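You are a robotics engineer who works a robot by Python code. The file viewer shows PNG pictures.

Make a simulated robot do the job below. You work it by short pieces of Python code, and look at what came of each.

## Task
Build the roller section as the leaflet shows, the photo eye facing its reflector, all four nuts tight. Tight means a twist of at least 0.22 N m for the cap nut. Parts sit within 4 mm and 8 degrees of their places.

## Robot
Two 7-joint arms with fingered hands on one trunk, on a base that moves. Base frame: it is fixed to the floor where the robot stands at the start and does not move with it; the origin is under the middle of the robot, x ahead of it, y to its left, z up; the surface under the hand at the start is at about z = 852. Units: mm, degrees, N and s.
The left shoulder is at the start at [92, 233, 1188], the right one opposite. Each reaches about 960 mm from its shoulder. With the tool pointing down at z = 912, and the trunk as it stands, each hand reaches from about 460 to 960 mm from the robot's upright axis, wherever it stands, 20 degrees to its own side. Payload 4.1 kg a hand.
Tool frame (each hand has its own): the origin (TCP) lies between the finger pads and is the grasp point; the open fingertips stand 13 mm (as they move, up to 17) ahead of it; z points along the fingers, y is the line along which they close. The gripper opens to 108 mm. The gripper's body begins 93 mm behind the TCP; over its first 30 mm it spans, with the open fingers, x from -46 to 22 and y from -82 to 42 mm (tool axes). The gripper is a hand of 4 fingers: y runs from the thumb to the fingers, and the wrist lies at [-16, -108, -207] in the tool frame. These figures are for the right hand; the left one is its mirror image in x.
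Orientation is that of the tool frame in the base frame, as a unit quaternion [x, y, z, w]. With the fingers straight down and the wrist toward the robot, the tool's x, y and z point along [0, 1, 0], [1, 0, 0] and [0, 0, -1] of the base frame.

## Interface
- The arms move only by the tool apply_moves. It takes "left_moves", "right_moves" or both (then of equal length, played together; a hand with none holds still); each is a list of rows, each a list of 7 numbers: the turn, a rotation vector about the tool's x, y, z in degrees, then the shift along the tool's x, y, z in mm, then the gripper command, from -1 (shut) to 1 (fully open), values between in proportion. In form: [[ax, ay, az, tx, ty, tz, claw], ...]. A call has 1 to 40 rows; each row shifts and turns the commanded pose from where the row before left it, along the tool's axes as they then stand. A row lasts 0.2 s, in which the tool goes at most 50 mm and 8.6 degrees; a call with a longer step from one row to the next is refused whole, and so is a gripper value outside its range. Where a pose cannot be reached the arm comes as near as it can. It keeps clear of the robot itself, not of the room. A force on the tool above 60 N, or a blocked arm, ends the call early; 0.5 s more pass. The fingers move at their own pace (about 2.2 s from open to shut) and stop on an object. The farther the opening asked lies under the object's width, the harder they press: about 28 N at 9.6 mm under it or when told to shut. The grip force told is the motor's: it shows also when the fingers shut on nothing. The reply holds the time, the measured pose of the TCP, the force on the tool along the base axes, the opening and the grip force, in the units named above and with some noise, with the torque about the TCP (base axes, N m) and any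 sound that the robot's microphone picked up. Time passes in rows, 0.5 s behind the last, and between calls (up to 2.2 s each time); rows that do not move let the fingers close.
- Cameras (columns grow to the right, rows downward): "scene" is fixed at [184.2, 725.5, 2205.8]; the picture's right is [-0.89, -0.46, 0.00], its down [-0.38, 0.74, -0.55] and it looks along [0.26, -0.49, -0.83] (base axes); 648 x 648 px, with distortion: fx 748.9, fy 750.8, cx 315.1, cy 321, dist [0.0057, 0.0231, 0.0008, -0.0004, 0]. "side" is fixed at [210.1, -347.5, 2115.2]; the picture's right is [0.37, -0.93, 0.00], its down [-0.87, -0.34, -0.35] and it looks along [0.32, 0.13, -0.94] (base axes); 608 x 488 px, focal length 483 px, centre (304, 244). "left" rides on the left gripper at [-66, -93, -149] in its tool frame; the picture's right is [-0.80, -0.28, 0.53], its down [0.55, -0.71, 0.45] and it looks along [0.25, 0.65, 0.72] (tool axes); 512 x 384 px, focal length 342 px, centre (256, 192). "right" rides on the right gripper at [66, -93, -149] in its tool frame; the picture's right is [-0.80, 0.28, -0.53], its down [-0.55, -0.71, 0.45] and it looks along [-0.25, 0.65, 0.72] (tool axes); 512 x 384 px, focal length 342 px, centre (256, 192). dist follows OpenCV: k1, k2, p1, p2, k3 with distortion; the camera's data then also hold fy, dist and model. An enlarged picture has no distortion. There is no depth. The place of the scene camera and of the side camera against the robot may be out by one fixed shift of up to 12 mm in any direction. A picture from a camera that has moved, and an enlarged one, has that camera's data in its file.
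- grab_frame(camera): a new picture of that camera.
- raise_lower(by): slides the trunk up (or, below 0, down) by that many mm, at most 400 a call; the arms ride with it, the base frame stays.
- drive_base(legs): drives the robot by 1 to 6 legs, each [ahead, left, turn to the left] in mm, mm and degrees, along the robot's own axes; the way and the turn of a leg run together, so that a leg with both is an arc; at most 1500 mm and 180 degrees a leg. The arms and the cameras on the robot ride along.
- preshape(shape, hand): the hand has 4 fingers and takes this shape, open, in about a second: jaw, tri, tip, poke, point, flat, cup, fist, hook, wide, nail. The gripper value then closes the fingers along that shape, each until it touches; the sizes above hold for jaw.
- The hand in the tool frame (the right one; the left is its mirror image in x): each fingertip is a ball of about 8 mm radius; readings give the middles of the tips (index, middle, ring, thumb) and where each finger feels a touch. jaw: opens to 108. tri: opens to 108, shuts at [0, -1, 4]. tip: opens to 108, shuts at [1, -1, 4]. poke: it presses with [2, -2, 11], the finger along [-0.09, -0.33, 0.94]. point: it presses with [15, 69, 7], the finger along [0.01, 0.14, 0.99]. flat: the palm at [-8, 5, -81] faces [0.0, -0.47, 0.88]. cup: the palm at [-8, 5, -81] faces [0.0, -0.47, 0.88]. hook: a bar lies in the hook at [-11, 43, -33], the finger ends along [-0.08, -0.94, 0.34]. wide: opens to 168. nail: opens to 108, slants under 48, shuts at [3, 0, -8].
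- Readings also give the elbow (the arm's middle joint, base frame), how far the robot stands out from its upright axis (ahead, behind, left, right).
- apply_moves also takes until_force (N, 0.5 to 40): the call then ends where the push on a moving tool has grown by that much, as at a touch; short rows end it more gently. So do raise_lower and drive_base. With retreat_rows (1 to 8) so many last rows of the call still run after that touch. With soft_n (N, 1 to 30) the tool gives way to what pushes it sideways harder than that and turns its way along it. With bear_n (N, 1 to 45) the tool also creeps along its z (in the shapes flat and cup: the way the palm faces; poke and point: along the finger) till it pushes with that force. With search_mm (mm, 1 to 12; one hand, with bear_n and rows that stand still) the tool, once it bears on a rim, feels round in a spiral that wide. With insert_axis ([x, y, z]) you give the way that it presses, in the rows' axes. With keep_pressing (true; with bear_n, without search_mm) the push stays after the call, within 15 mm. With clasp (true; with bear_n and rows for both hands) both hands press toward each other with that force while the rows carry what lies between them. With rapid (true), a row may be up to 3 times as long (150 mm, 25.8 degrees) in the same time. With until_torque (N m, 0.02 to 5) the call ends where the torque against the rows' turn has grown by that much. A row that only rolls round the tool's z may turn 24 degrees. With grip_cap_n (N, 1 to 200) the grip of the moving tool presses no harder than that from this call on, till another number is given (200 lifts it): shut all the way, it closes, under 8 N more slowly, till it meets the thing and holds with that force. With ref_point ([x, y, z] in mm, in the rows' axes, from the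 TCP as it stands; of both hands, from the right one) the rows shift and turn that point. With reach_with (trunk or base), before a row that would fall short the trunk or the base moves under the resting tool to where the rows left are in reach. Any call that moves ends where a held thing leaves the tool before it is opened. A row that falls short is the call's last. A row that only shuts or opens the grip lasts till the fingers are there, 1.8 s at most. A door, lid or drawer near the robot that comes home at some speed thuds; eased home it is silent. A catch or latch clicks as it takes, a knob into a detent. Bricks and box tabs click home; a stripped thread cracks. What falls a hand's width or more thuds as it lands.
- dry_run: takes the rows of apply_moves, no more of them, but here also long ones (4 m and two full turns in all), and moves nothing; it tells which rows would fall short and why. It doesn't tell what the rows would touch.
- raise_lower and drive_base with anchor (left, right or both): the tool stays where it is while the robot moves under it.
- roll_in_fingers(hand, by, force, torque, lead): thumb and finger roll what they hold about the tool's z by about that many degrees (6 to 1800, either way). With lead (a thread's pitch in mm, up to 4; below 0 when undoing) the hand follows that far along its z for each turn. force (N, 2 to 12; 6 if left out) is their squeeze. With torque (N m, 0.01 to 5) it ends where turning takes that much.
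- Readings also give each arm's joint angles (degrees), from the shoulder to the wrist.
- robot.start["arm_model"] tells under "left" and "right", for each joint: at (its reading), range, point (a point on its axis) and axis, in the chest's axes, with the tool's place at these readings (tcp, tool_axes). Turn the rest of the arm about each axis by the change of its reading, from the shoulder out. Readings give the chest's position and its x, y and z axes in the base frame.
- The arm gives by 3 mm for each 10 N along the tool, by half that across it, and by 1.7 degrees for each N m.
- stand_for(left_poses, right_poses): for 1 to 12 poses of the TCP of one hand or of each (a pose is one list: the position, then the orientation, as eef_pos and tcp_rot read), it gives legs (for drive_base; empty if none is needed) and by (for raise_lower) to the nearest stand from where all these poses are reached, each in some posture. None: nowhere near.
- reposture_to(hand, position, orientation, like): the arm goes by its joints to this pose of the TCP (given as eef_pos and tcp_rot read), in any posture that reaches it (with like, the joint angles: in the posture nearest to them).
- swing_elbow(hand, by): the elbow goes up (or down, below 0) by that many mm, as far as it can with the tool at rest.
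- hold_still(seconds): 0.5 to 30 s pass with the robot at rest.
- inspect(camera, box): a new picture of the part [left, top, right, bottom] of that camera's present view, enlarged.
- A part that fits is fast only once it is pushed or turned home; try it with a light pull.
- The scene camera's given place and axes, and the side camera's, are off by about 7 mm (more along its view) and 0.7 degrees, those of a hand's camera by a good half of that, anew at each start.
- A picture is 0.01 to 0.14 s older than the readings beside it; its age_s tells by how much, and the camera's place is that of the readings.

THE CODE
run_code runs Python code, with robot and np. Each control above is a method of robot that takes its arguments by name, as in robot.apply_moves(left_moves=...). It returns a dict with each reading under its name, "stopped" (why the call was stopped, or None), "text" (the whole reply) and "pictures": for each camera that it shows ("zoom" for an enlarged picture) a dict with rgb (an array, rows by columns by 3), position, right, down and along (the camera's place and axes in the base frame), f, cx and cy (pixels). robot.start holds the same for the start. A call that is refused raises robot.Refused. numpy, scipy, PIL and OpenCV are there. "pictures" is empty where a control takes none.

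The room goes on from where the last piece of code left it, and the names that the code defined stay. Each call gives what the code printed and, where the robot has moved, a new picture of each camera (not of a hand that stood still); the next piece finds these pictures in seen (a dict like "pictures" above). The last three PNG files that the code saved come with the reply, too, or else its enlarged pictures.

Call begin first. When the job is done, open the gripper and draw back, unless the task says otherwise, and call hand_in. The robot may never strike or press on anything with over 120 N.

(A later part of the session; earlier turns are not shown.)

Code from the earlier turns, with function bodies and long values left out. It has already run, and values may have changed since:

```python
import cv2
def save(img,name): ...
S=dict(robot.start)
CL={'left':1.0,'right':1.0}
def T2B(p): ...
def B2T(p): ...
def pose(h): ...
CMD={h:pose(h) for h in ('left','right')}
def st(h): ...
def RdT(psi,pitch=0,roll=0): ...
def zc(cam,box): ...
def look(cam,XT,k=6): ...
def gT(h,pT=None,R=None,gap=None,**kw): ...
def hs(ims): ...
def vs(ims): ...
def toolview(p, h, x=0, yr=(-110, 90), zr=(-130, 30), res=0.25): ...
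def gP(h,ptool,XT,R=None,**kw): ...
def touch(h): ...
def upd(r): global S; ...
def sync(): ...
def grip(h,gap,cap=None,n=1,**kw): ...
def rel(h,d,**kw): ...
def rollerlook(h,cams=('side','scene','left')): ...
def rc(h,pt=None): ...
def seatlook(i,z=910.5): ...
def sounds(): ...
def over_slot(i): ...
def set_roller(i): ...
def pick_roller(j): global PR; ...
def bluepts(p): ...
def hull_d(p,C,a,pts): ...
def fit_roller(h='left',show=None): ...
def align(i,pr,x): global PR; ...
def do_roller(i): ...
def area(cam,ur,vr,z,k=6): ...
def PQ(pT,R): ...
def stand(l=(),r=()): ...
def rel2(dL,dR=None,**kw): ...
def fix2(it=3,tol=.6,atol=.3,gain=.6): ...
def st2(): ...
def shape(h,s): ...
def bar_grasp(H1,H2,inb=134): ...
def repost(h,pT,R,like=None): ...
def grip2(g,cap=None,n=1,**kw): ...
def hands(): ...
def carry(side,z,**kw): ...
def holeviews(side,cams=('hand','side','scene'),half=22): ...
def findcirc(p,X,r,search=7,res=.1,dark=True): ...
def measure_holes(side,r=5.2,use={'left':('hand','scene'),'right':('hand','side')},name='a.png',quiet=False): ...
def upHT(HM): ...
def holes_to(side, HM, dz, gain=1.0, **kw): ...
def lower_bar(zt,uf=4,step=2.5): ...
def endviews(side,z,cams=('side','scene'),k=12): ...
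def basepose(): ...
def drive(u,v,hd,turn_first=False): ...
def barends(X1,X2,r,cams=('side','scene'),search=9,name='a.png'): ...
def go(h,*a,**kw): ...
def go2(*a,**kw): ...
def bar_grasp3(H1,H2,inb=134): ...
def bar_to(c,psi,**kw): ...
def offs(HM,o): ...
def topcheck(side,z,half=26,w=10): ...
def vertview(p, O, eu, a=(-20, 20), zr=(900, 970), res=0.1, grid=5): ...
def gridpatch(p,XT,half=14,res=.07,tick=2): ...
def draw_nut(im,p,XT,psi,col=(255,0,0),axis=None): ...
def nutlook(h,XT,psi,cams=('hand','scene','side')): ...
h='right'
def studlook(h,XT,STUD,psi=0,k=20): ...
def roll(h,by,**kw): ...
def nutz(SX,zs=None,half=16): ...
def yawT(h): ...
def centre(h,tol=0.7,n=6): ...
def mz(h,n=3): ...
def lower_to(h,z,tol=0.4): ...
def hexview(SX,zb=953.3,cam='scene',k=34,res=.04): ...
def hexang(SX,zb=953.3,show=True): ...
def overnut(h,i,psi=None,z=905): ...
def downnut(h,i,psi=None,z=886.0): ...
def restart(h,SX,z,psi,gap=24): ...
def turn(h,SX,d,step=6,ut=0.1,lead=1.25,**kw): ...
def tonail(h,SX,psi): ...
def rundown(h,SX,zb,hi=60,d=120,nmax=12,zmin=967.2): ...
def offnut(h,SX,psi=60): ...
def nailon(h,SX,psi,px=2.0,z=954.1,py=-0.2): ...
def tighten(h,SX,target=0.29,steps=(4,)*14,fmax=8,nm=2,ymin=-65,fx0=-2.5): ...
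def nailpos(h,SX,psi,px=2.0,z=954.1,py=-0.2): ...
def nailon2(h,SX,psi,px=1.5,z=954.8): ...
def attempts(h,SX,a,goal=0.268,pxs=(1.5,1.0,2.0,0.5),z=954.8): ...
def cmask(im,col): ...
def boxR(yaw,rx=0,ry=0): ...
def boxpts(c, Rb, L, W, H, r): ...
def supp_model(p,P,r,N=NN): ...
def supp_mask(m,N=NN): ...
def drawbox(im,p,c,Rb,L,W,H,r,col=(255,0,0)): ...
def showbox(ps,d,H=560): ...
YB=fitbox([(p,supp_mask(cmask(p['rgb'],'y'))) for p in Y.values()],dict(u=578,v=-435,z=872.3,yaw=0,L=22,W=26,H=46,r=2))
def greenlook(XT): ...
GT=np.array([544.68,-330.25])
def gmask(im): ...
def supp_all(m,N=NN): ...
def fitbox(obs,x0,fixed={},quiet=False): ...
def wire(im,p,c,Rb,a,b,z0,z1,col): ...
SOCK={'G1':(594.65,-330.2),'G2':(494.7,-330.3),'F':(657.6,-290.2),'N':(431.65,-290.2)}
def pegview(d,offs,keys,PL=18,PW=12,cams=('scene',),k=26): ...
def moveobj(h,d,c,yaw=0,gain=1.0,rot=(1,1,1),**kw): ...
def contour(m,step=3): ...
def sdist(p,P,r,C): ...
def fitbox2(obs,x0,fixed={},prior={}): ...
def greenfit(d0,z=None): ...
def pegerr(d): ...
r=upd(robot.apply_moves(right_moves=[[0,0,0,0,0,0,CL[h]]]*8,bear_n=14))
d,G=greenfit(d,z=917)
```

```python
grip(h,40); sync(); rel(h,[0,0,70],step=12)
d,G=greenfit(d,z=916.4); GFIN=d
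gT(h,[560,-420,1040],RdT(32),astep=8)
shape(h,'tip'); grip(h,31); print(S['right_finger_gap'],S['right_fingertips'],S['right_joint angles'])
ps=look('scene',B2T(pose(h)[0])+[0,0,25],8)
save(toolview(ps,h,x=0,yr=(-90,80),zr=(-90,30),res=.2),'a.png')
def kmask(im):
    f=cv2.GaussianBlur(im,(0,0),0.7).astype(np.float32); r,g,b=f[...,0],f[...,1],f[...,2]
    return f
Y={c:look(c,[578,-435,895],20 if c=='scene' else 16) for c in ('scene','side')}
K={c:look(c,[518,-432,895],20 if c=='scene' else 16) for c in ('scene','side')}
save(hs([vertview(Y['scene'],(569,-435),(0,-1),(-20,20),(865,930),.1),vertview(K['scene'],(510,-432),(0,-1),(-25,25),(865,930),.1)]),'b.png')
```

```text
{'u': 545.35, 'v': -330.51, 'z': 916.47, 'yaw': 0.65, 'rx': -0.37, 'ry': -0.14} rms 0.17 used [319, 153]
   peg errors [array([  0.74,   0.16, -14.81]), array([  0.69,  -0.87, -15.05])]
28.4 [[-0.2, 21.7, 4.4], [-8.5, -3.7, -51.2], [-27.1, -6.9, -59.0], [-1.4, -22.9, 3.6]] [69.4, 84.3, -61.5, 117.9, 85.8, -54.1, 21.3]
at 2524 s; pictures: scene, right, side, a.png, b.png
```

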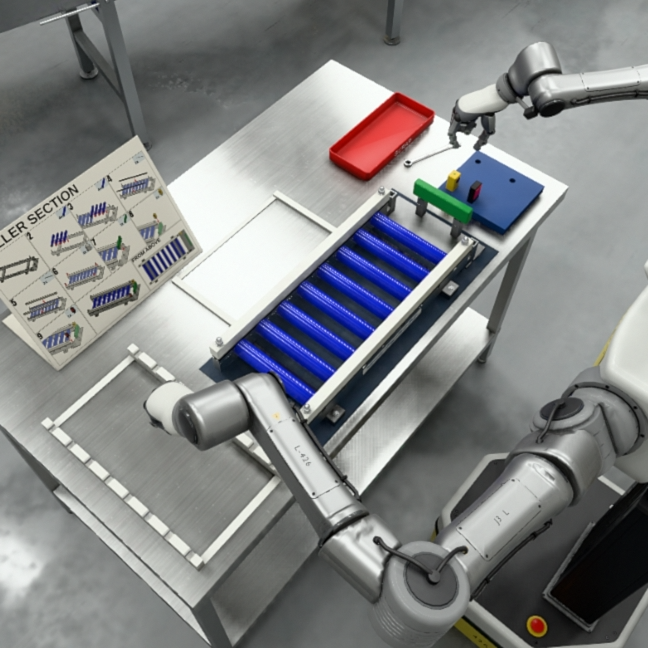

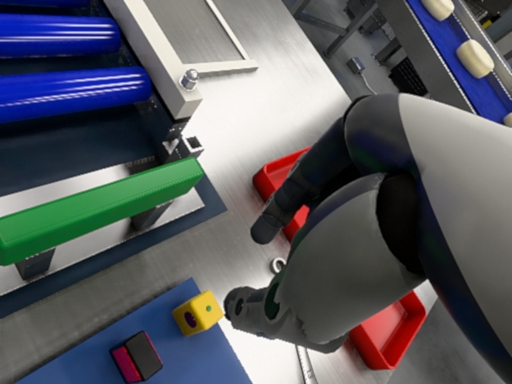

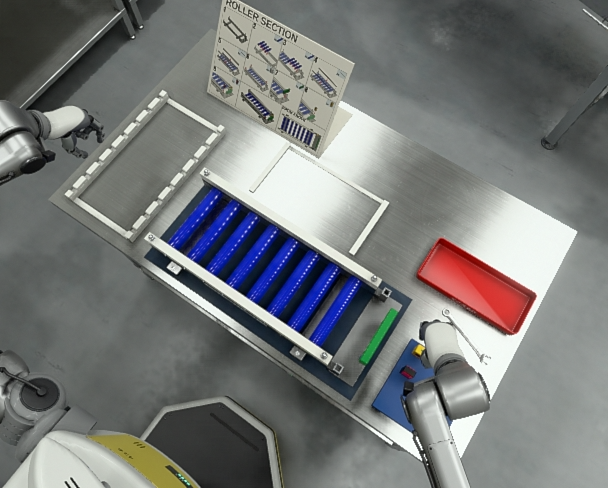

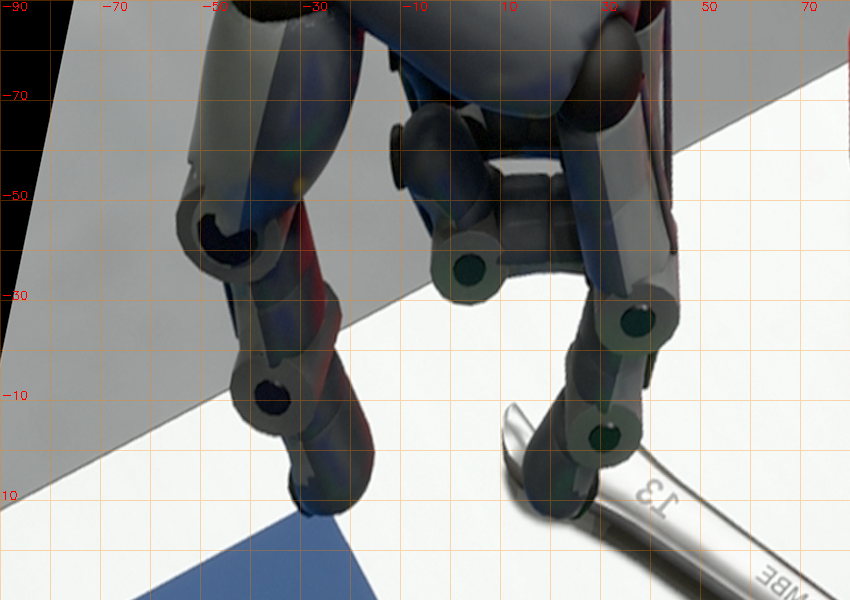

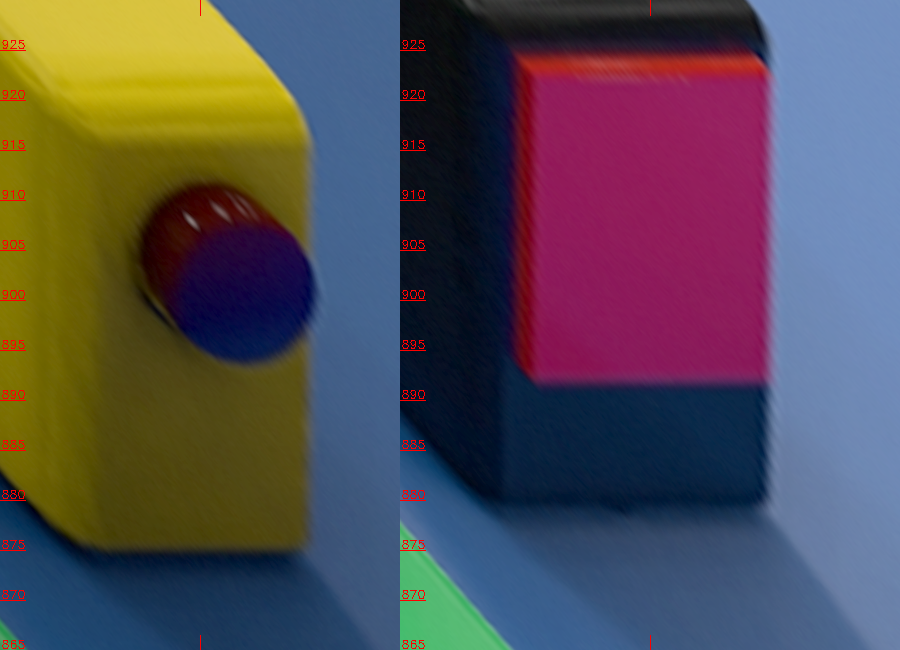

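```python
def kmask(im,seed=None):
    f=cv2.GaussianBlur(im,(0,0),0.7).astype(np.float32); r,g,b=f[...,0],f[...,1],f[...,2]
    m=(((b<62)&(b<r+45)&(g<b+15))|((r>g+50)&(g<90))|((np.abs(r-b)<14)&(np.abs(g-b)<14)&(b<110))).astype(np.uint8)
    m=cv2.morphologyEx(m,cv2.MORPH_CLOSE,np.ones((5,5),np.uint8)); m=cv2.morphologyEx(m,cv2.MORPH_OPEN,np.ones((7,7),np.uint8))
    n,lab,stats,_=cv2.connectedComponentsWithStats(m); k=1+np.argmax(stats[1:,4]); return (lab==k).astype(np.uint8)
KB=fitbox2([(p,contour(kmask(p['rgb']))) for p in K.values()],dict(u=520,v=-432,z=872.3,yaw=0,L=15,W=30,H=50,r=1.5))
save(showbox(K.values(),KB),'b.png')
YP=np.array([YB['u'],YB['v']])
gP(h,[0.3,-0.5,0],[*YP,950],RdT(0),gap=34,step=25,astep=8); print(centre(h,0.8,4),S['right_finger_gap'],S['right_joint angles'])
p=look('right',[*YP,905],2.5); im=drawbox(p['rgb'].copy(),p,[YB['u'],YB['v'],YB['z']],boxR(0),YB['L'],YB['W'],YB['H'],YB['r']); save(im,'a.png')
```

```text
{'u': 519.87, 'v': -435.05, 'z': 870.97, 'yaw': 0.26, 'L': 16.62, 'W': 30.08, 'H': 52.06, 'r': 3.28} rms 0.18 used [277, 186]
[ 0.7  0.1 -1.2] 32.7 [59.3, 77.4, -65.4, 119.1, 52.2, -61.3, 65.4]
at 2528 s; pictures: scene, right, side, b.png, a.png
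```

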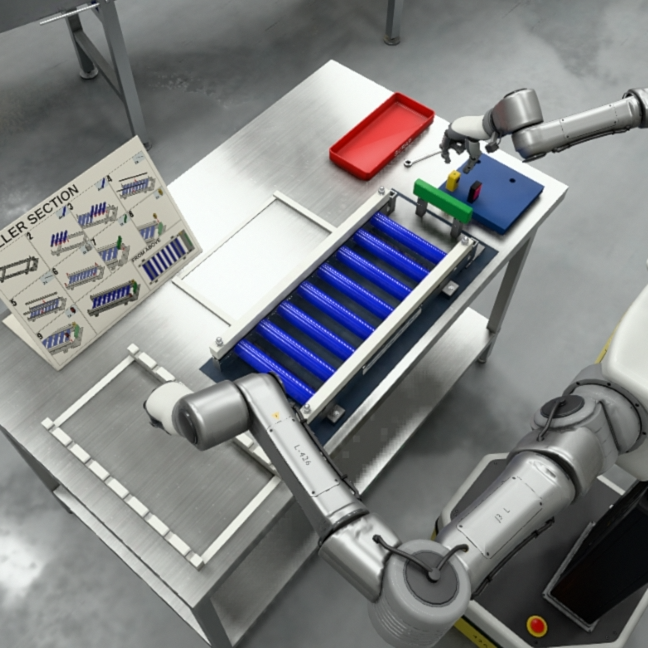

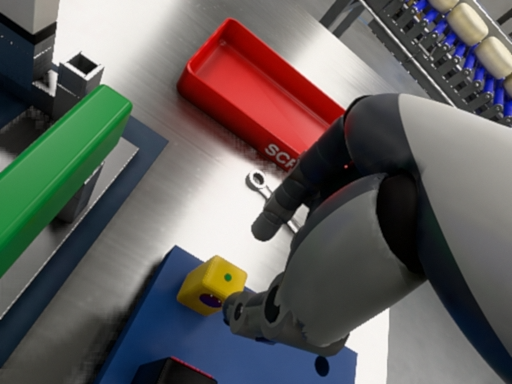

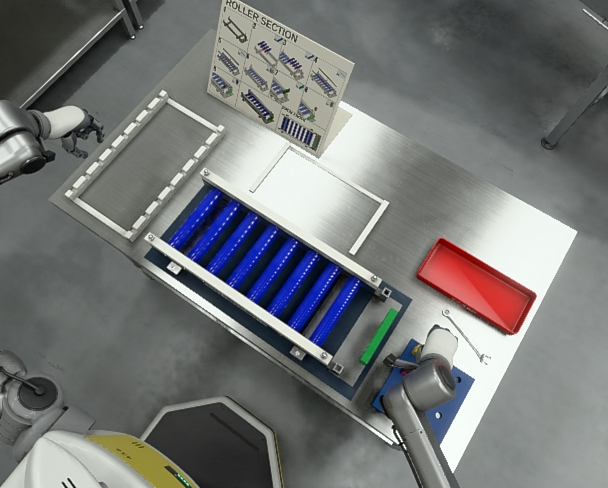

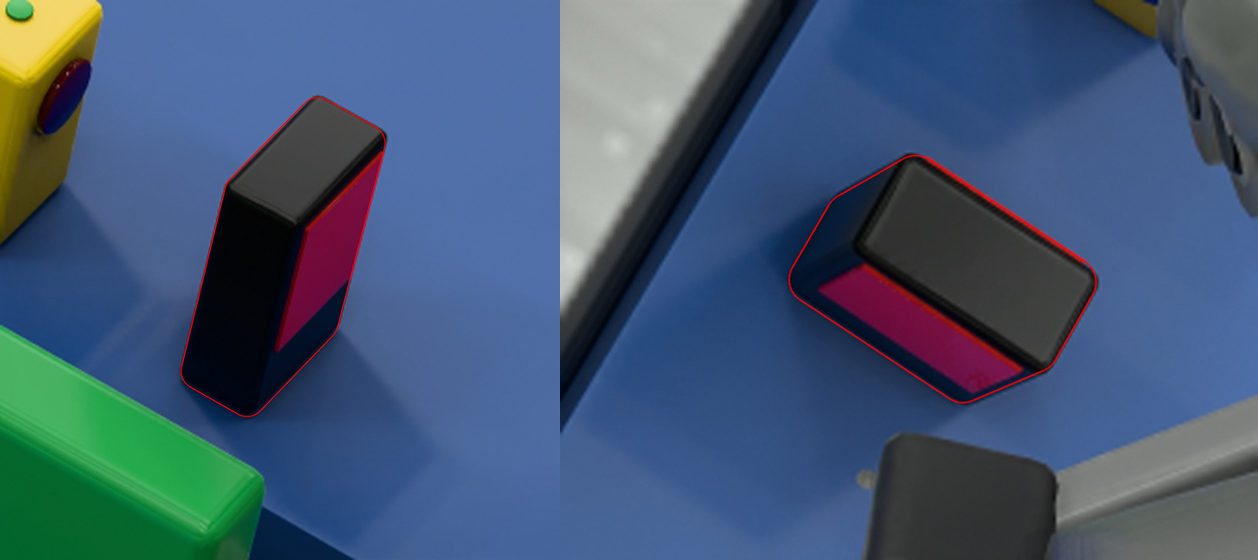

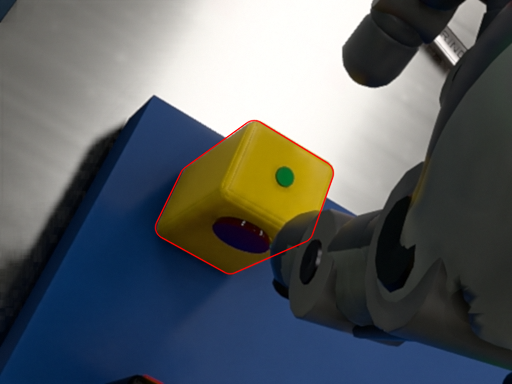

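```python
P=np.array([0.3,-0.2,0])
gP(h,P,[*YP,898],RdT(0),step=4,until_force=2.5); st(h); print(touch(h))
CMD[h]=(T2B([*YP,897.5])-RdT(0)@P,RdT(0)); print(centre(h,0.8,3),touch(h))
def ylook(XT): return {c:look(c,XT,16 if c=='scene' else 13) for c in ('scene','side')}
Y=ylook([*YP,897]); a=showbox(Y.values(),YB,480)
grip(h,0,cap=5); print(touch(h),B2T(S[h+'_wrist_force']))
grip(h,0,cap=14,n=2); sync(); st(h); print(touch(h),S['right_fingertips'])
Y=ylook([*YP,897]); save(vs([a,showbox(Y.values(),YB,480)]),'a.png')
```

```text
right T [ 581.64 -436.37  897.1 ] err [ 1.58 -1.1  -0.9 ] [ 0.09 -0.07 -0.21] F [ 0.96  0.73 -0.8 ] M [-0.01 -0.   -0.04] gap 32.7 grip 0.0
None
[-0.11  0.46 -1.9 ] None
[[0.1, 12.0, 3.9], None, None, [-0.1, -10.4, 3.1]] [ 0.19  0.04 -0.2 ]
right T [ 579.87 -434.92  895.5 ] err [0. 0. 0.] [0. 0. 0.] F [ 0.74 -0.55 -0.3 ] M [0.01 0.   0.  ] gap 18.5 grip 14.0
[[1.6, 11.6, 4.1], None, None, [0.5, -10.4, 3.0]] [[1.5, 15.8, 4.3], [-8.7, -3.3, -62.6], [-26.9, -4.4, -69.5], [0.1, -16.4, 3.6]]
at 2535 s; pictures: scene, right, side, a.png
```

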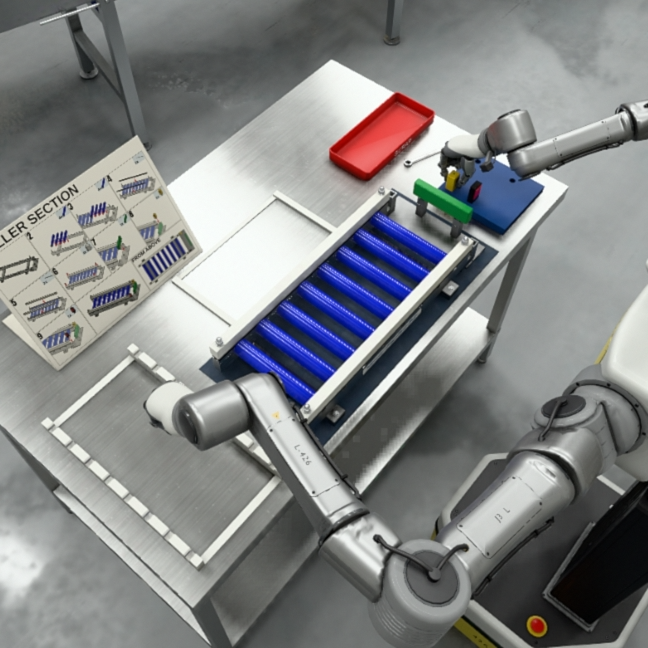

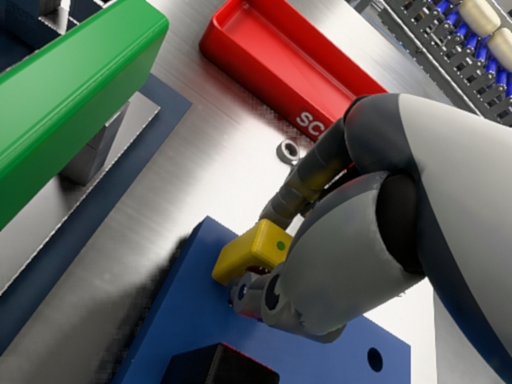

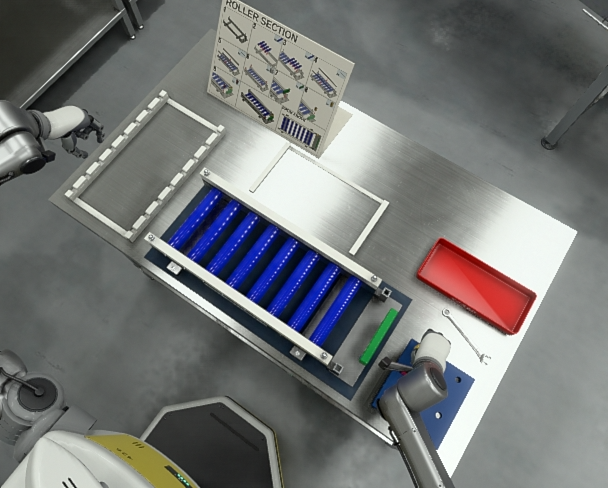

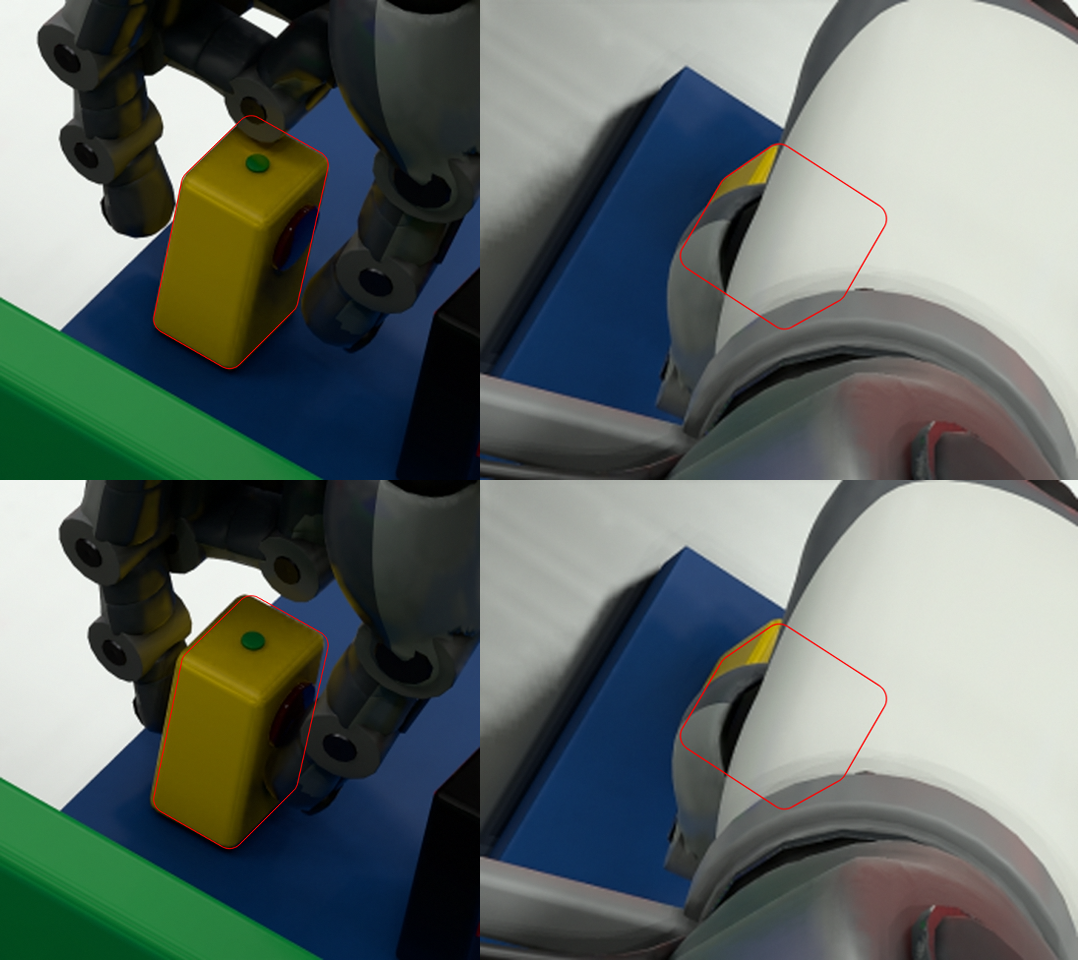

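```python
r=rel(h,[0,0,24],step=3,until_force=8); st(h); print(touch(h))
rel(h,[0,0,95],step=15)
SK=np.array(SOCK['F'])
gP(h,[0.3,0.6,0],[*SK,1015],RdT(0),step=20)
gP(h,[0.3,0.6,0],[*SK,964],RdT(0),step=8); print(centre(h,0.8,3)); st(h); print(touch(h),S['right_joint angles'])
def ymask(im):
    f=cv2.GaussianBlur(im,(0,0),0.7).astype(np.float32); r,g,b=f[...,0],f[...,1],f[...,2]
    m=((r>b+28)&(g>b+22)&(r>0.9*g)&(b<0.45*r)&(g>0.6*r)).astype(np.uint8); m=cv2.morphologyEx(m,cv2.MORPH_OPEN,np.ones((5,5),np.uint8))
    n,lab,stats,_=cv2.connectedComponentsWithStats(m); out=np.zeros_like(m)
    for k in range(1,n):
        if stats[k,4]>0.1*stats[1:,4].max(): out[lab==k]=1
    return out
Y=ylook([*SK,952]); Y['right']=look('right',[*SK,948],2.5)
d=dict(YB,u=SK[0],v=SK[1],z=941,yaw=0,rx=0,ry=0)
save(showbox(Y.values(),d,520),'a.png')
```

```text
right T [ 581.62 -433.6   921.1 ] err [1.75 1.32 1.6 ] [0. 0. 0.] F [-1.   -0.13 -0.4 ] M [-0.02 -0.    0.04] gap 18.1 grip 14.4
[[0.7, 11.7, 3.6], None, None, [-0.2, -9.9, 2.6]]
[0.63 0.63 0.2 ]
right T [ 657.63 -289.87  964.2 ] err [0.63 0.63 0.2 ] [-0.25  0.05  0.2 ] F [ 0.63 -0.06 -0.1 ] M [ 0.    0.   -0.01] gap 18.9 grip 14.5
[[0.8, 12.1, 3.8], None, None, [0.0, -9.3, 2.9]] [71.5, 55.3, -69.6, 106.1, 50.7, -72.0, 70.7]
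at 2547 s; pictures: scene, right, side, a.png
```

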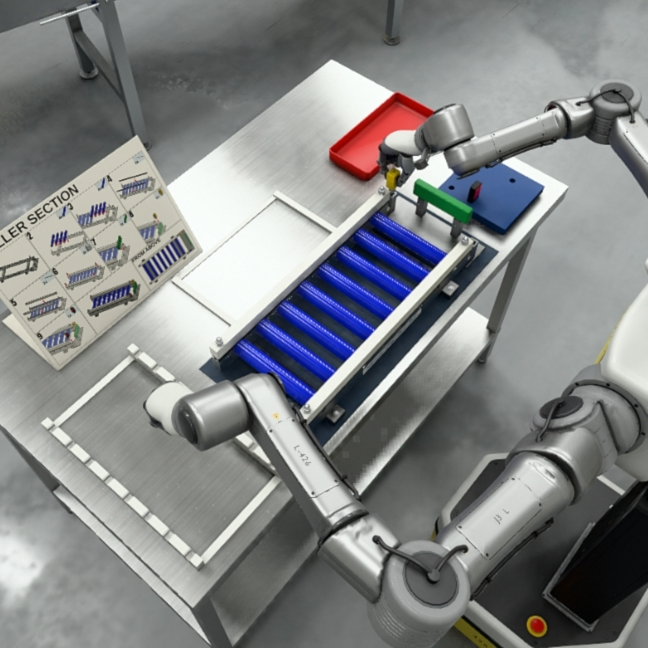

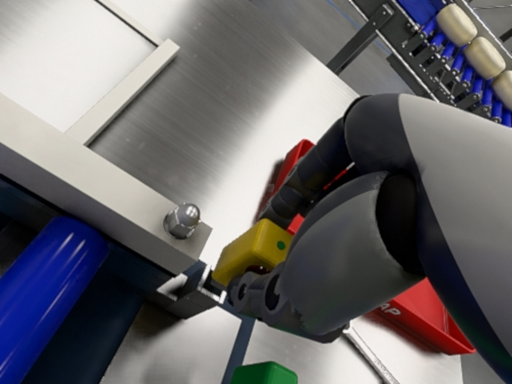

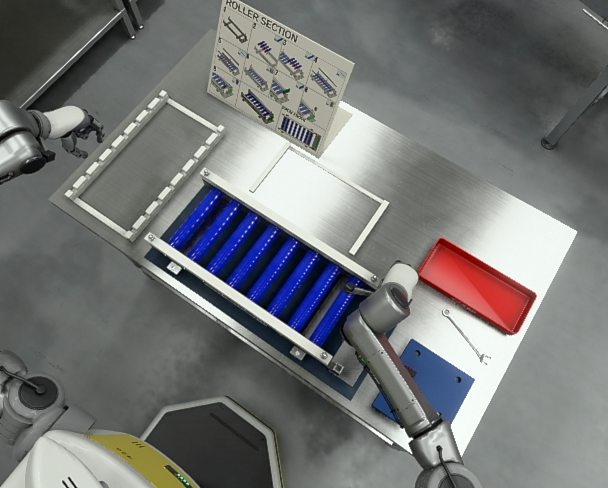

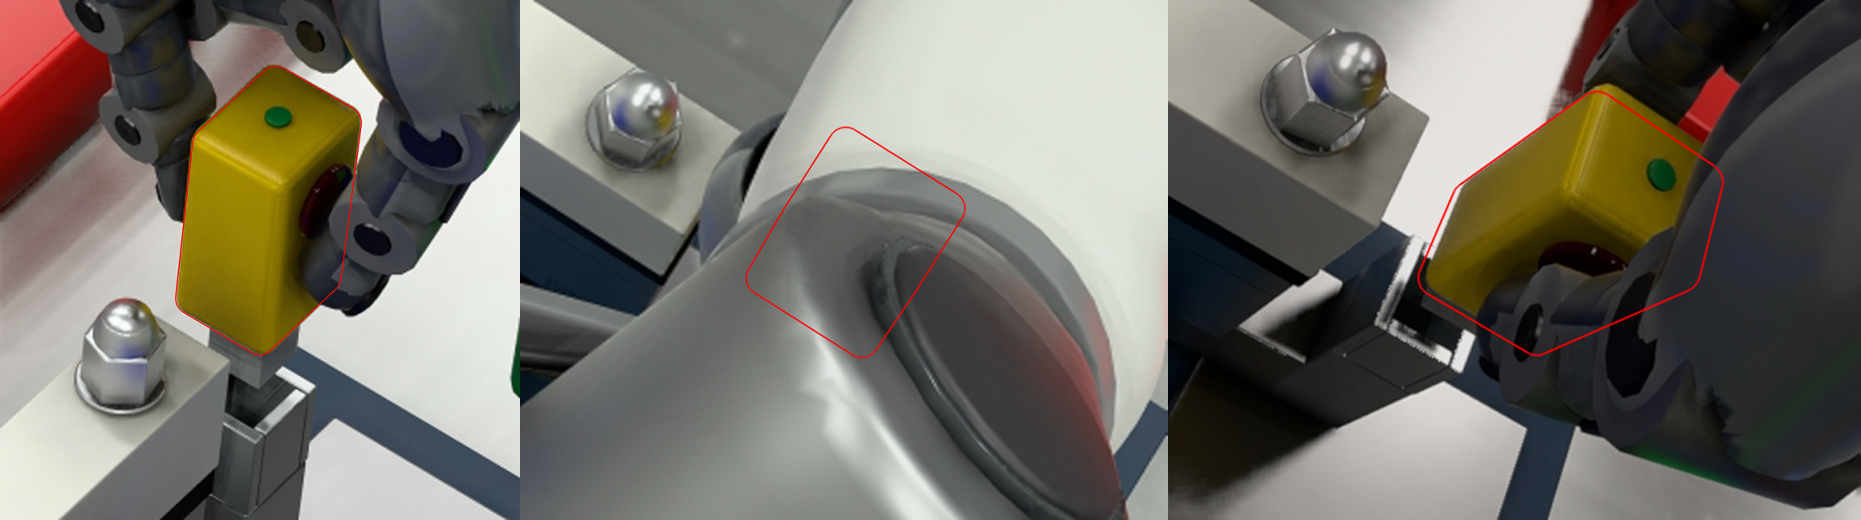

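```python
def yfit(d0,zprior):
    Y={'scene':look('scene',[d0['u'],d0['v'],d0['z']+12],16)}
    d=fitbox2([(p,contour(ymask(p['rgb']),2)) for p in Y.values()],dict(d0,z=zprior),fixed={**{k:YB[k] for k in 'LWHr'},'z':zprior},prior={'rx':(0,2),'ry':(0,2),'yaw':(0,2)})
    Rb=boxR(d['yaw'],d['rx'],d['ry']); print('  peg error',(np.array([d['u'],d['v'],d['z']])+Rb@[0,0,-15]-[*SK,916.4]).round(2))
    return d,Y
DZ=895.5-YB['z']
d,Y=yfit(d,B2T(pose(h)[0])[2]-DZ)
save(hs([pegview(d,(0,),('F',),PL=15,k=34),pegview(d,(0,),('F',),PL=15,cams=('right',))]),'a.png')
```

```text
{'u': 657.01, 'v': -290.17, 'yaw': -0.17, 'rx': -1.18, 'ry': 0.76} rms 0.12 used [340]
  peg error [-0.79 -0.28 10.46]
at 2547 s; pictures: a.png
```

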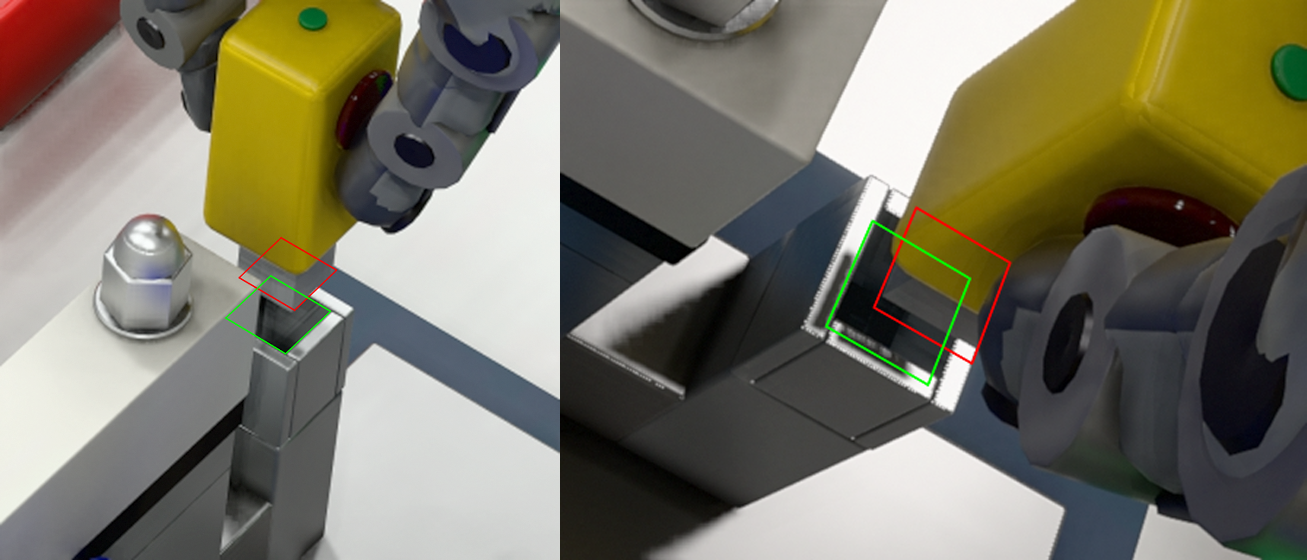

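```python
moveobj(h,d,[SK[0]-0.1,SK[1]-0.1,934.0],0,gain=0.7,rot=(0.7,0.7,0)); st(h)
d,Y=yfit(d,B2T(pose(h)[0])[2]-DZ)
save(hs([pegview(d,(0,),('F',),PL=15,k=34),pegview(d,(0,),('F',),PL=15,cams=('right',))]),'a.png')
p=look('right',[*SK,918],6); save((255*(p['rgb']/255.)**.55).astype(np.uint8),'b.png')
```

```text
right T [ 658.11 -290.58  956.3 ] err [ 0.27 -0.4  -0.05] [-0.38  0.07 -0.09] F [0.19 0.97 0.5 ] M [0.02 0.   0.02] gap 18.8 grip 13.5
{'u': 657.37, 'v': -290.31, 'yaw': -0.16, 'rx': -0.93, 'ry': 0.34} rms 0.13 used [299]
  peg error [-0.32 -0.35  2.56]
at 2548 s; pictures: scene, right, side, a.png, b.png
```

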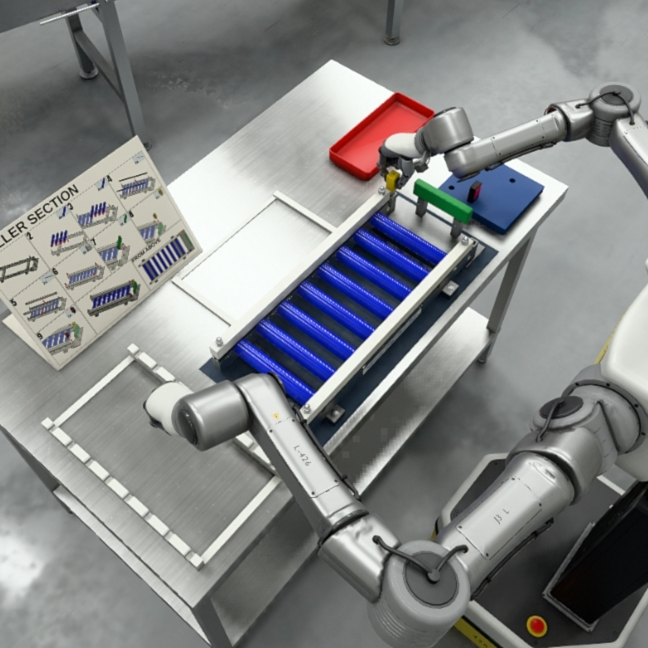

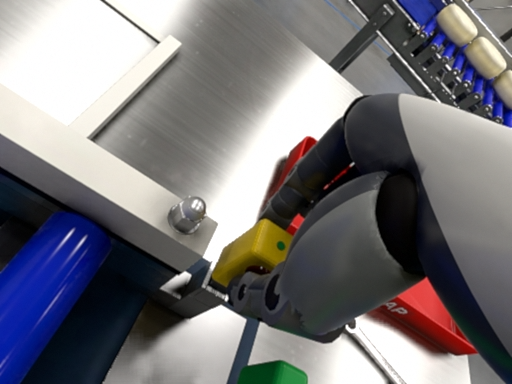

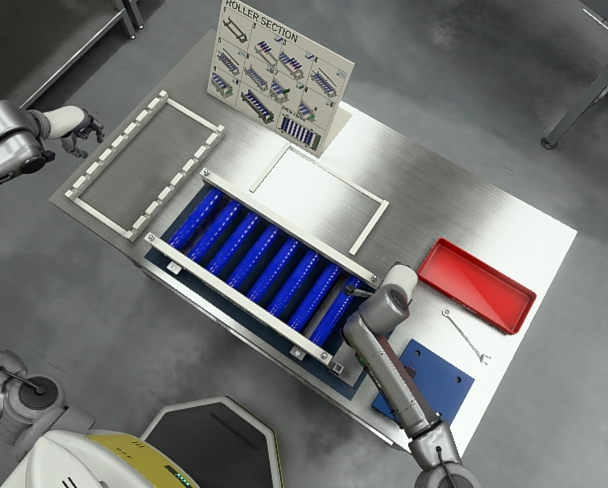

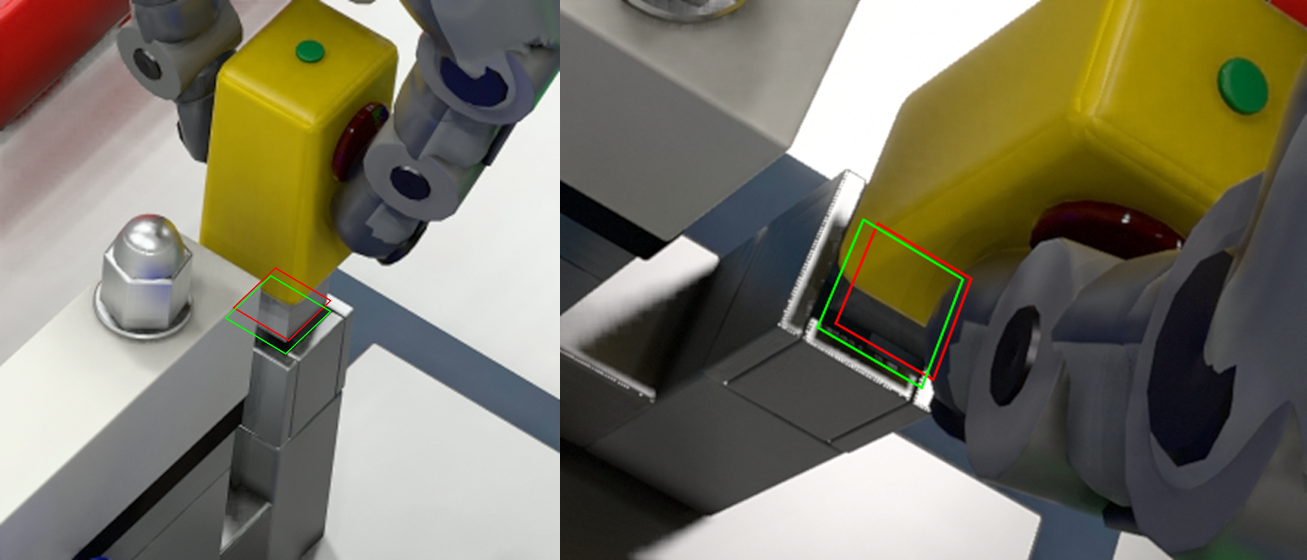

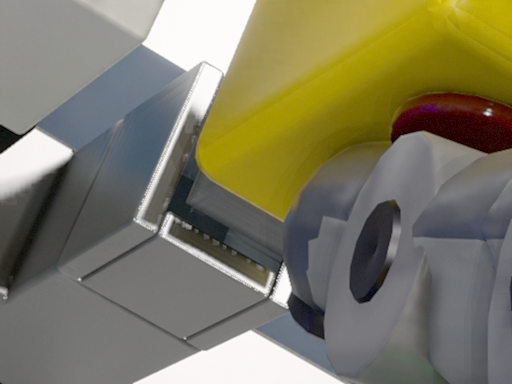

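```python
sync(); r=rel(h,[0.1,0.2,-8],step=1,until_force=3); st(h); print(sounds(),touch(h))
d,Y=yfit(d,B2T(pose(h)[0])[2]-DZ)
save(hs([pegview(d,(0,),('F',),PL=15,k=34),pegview(d,(0,),('F',),PL=15,cams=('right',))]),'a.png')
```

```text
right T [ 657.77 -290.46  947.4 ] err [-0.44 -0.07 -0.9 ] [0. 0. 0.] F [ 0.76  0.28 -0.6 ] M [ 0.01  0.02 -0.01] gap 18.4 grip 14.7
[] [[1.7, 12.2, 3.3], None, None, [0.1, -9.4, 3.6]]
{'u': 657.47, 'v': -290.38, 'yaw': 0.58, 'rx': -0.56, 'ry': 1.12} rms 0.13 used [275]
  peg error [-0.42 -0.33 -6.34]
at 2551 s; pictures: scene, right, side, a.png
```

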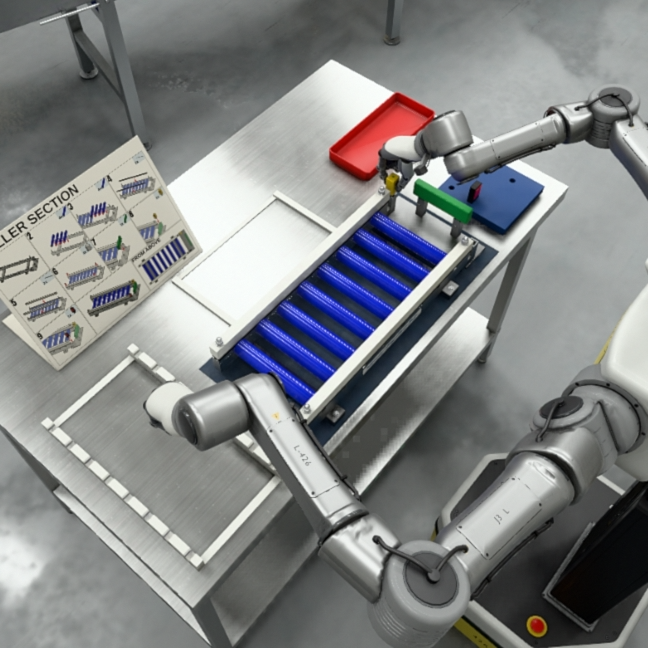

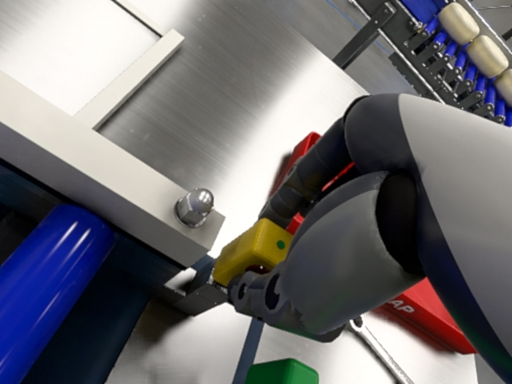

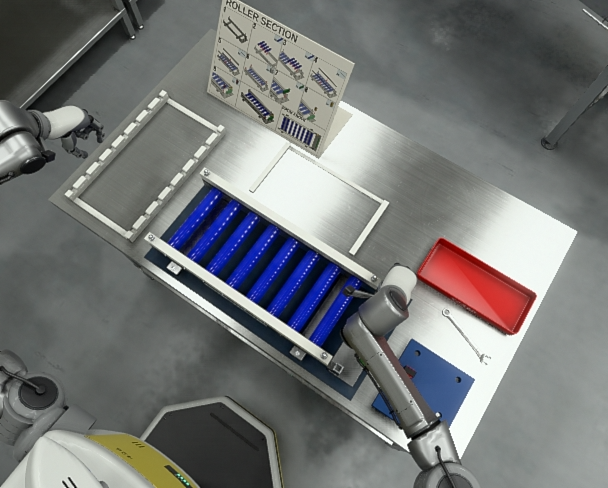

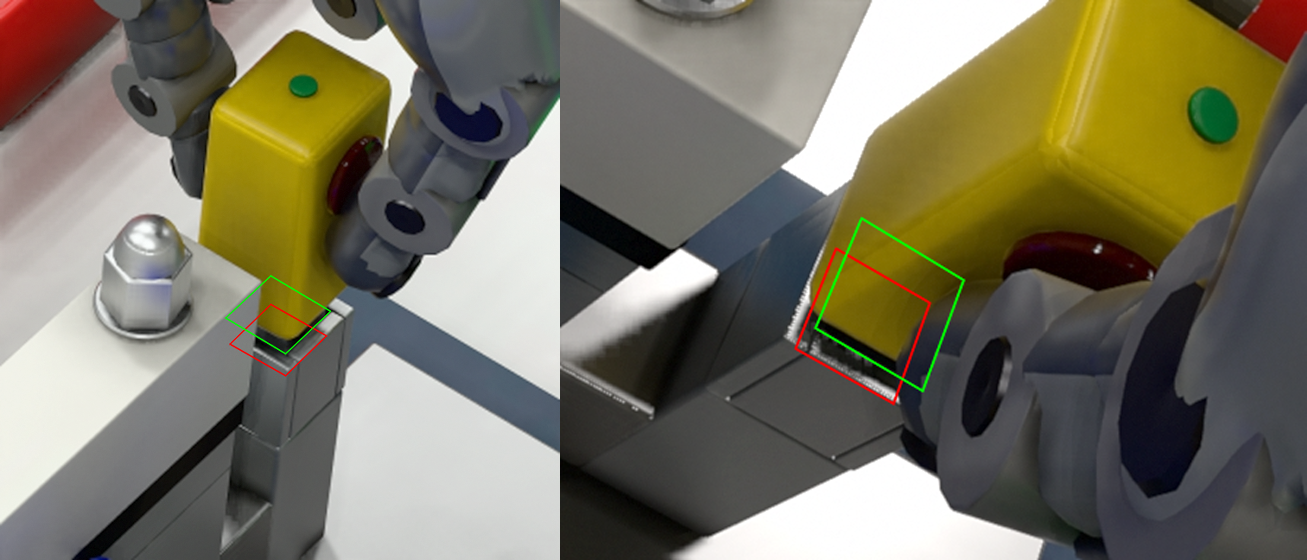

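```python
sync(); r=rel(h,[0,0,-12],step=1.5,until_force=5); st(h); print(sounds())
r=upd(robot.apply_moves(right_moves=[[0,0,0,0,0,0,CL[h]]]*8,bear_n=9)); sync(); print(r['stopped'],sounds()); st(h); print(touch(h))
rel(h,[0,0,0.8],still=1); st(h)
grip(h,31); sync(); st(h); print(touch(h))
rel(h,[0,0,12],step=3,until_force=3); rel(h,[0,0,60],step=10); st(h)
gT(h,[560,-480,1040],RdT(0))
Y=ylook([*SK,935])
YFIN=fitbox2([(p,contour(ymask(p['rgb']),2)) for p in Y.values()],dict(d,z=916.8),fixed={k:YB[k] for k in 'LWHr'})
save(showbox(Y.values(),YFIN),'a.png')
```

```text
STOPPED: stopped in row 8 (right hand): the force on the tool changed by as much as was asked; the commanded pose now lies on the row's line, as far along as the tool got
right T [ 658.43 -290.2   939.6 ] err [0. 0. 0.] [0. 0. 0.] F [0.56 0.23 2.1 ] M [-0.02 -0.03  0.03] gap 18.4 grip 14.2
[]
None []
right T [ 657.66 -289.97  938.3 ] err [0. 0. 0.] [0. 0. 0.] F [ 1.05 -0.99  8.8 ] M [-0.02 -0.    0.01] gap 18.8 grip 13.6
[[0.8, 12.3, 3.4], None, None, [0.4, -9.9, 3.7]]
right T [ 658.   -289.68  938.3 ] err [ 0.35  0.28 -0.8 ] [-0.16 -0.02  0.16] F [-0.21 -0.87  7.6 ] M [ 0.01 -0.02  0.02] gap 18.9 grip 14.0
right T [ 657.62 -289.36  940.4 ] err [0. 0. 0.] [0. 0. 0.] F [-0.43 -0.82  0.  ] M [ 0.02  0.03 -0.01] gap 33.5 grip 0.0
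None
right T [ 658.36 -288.99 1007.6 ] err [ 0.74  0.37 -4.8 ] [ 0.    0.   -0.09] F [-1.3   0.32 -0.6 ] M [-0.01 -0.02 -0.02] gap 33.5 grip 0.0
{'u': 658.24, 'v': -289.77, 'z': 916.72, 'yaw': 0.92, 'rx': 0.14, 'ry': 0.29} rms 0.14 used [314, 252]
at 2563 s; pictures: scene, right, side, a.png
```

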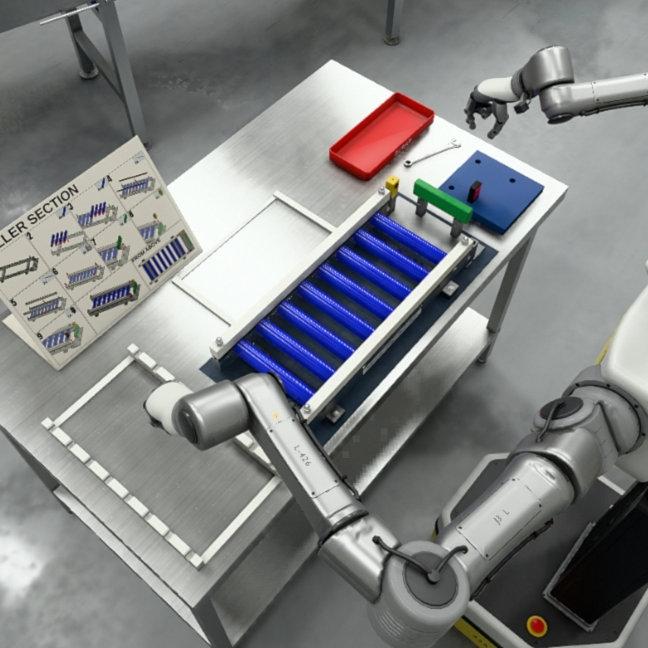

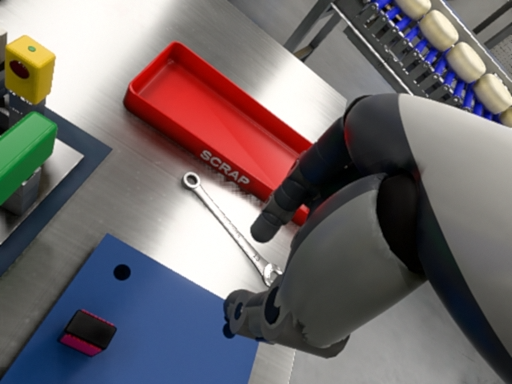

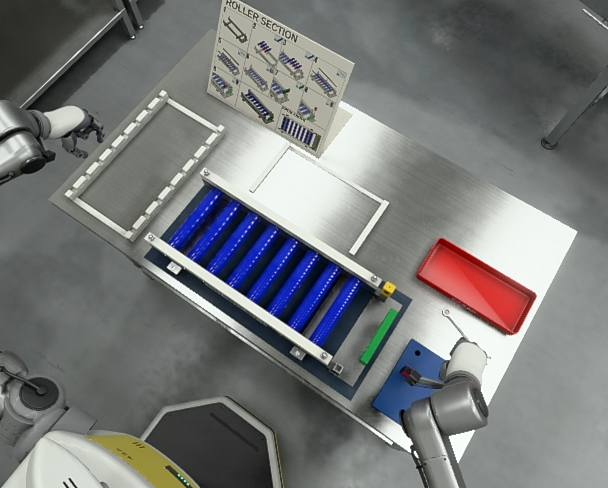

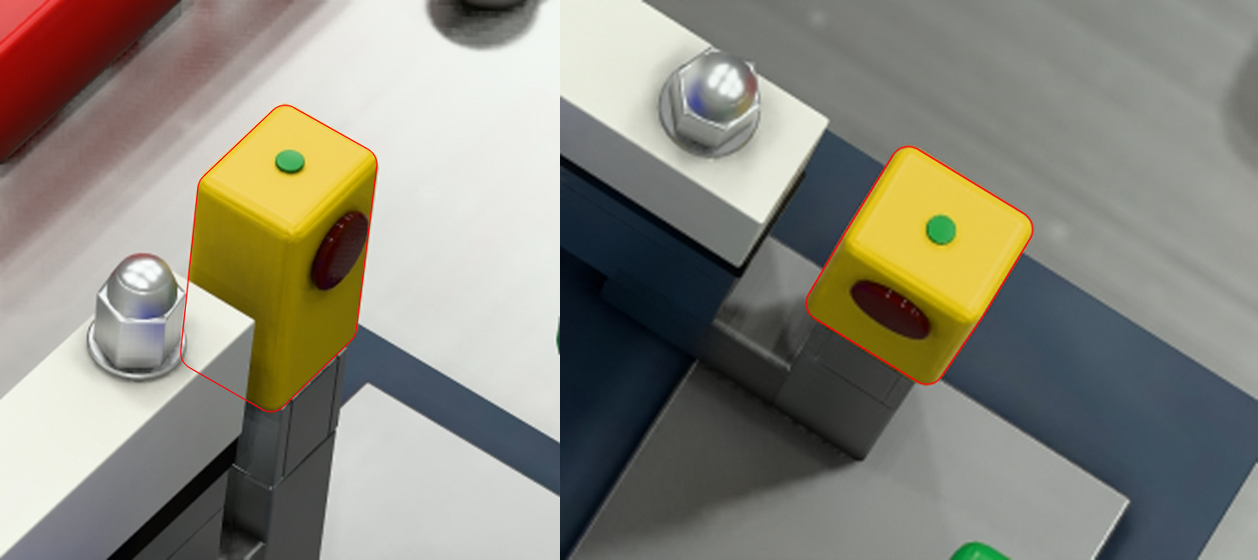

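```python
gT(h,[600,-435,1040],RdT(0))
drive(-175,-60,0)
KP=np.array([KB['u'],KB['v']]); P=np.array([0.4,-0.2,0])
gP(h,P,[*KP,950],RdT(0),gap=28,step=20); print(centre(h,0.8,4),S['right_finger_gap'],S['right_joint angles'])
gP(h,P,[*KP,906.5],RdT(0),step=4,until_force=2.5); st(h); print(touch(h))
CMD[h]=(T2B([*KP,906])-RdT(0)@P,RdT(0)); print(centre(h,0.8,3),touch(h))
grip(h,0,cap=5); print(touch(h),B2T(S[h+'_wrist_force']))
grip(h,0,cap=14,n=2); sync(); st(h); print(touch(h),S['right_fingertips'])
DZK=B2T(pose(h)[0])[2]-KB['z']
K=ylook([*KP,897]); K['right']=look('right',[*KP,900],2.5); save(showbox(K.values(),KB,500),'a.png')
```

```text
None [-176.57  -62.27   -0.64] []
[ 0.02  0.93 -0.6 ] 25.9 [59.5, 75.2, -62.9, 108.7, 56.9, -58.7, 56.2]
right T [ 518.45 -435.    905.4 ] err [-1.62  0.45 -1.1 ] [ 0.16  0.02 -0.21] F [-0.17 -0.14  1.5 ] M [-0.   -0.03  0.02] gap 25.9 grip 0.0
None
[-0.48  0.41  0.  ] None
[[0.6, 7.7, 4.3], None, None, [-0.2, -7.8, 3.4]] [ 0.52 -0.91  0.  ]
right T [ 519.97 -435.37  906.4 ] err [0. 0. 0.] [0. 0. 0.] F [ 0.87 -1.13  0.9 ] M [-0.03 -0.01  0.01] gap 8.0 grip 13.7
[[2.7, 7.9, 4.5], None, None, [0.6, -7.2, 3.0]] [[2.7, 12.9, 4.7], [-9.3, -1.9, -62.9], [-27.3, -5.0, -70.0], [-0.1, -12.6, 3.0]]
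at 2576 s; pictures: scene, right, left, side, a.png
```

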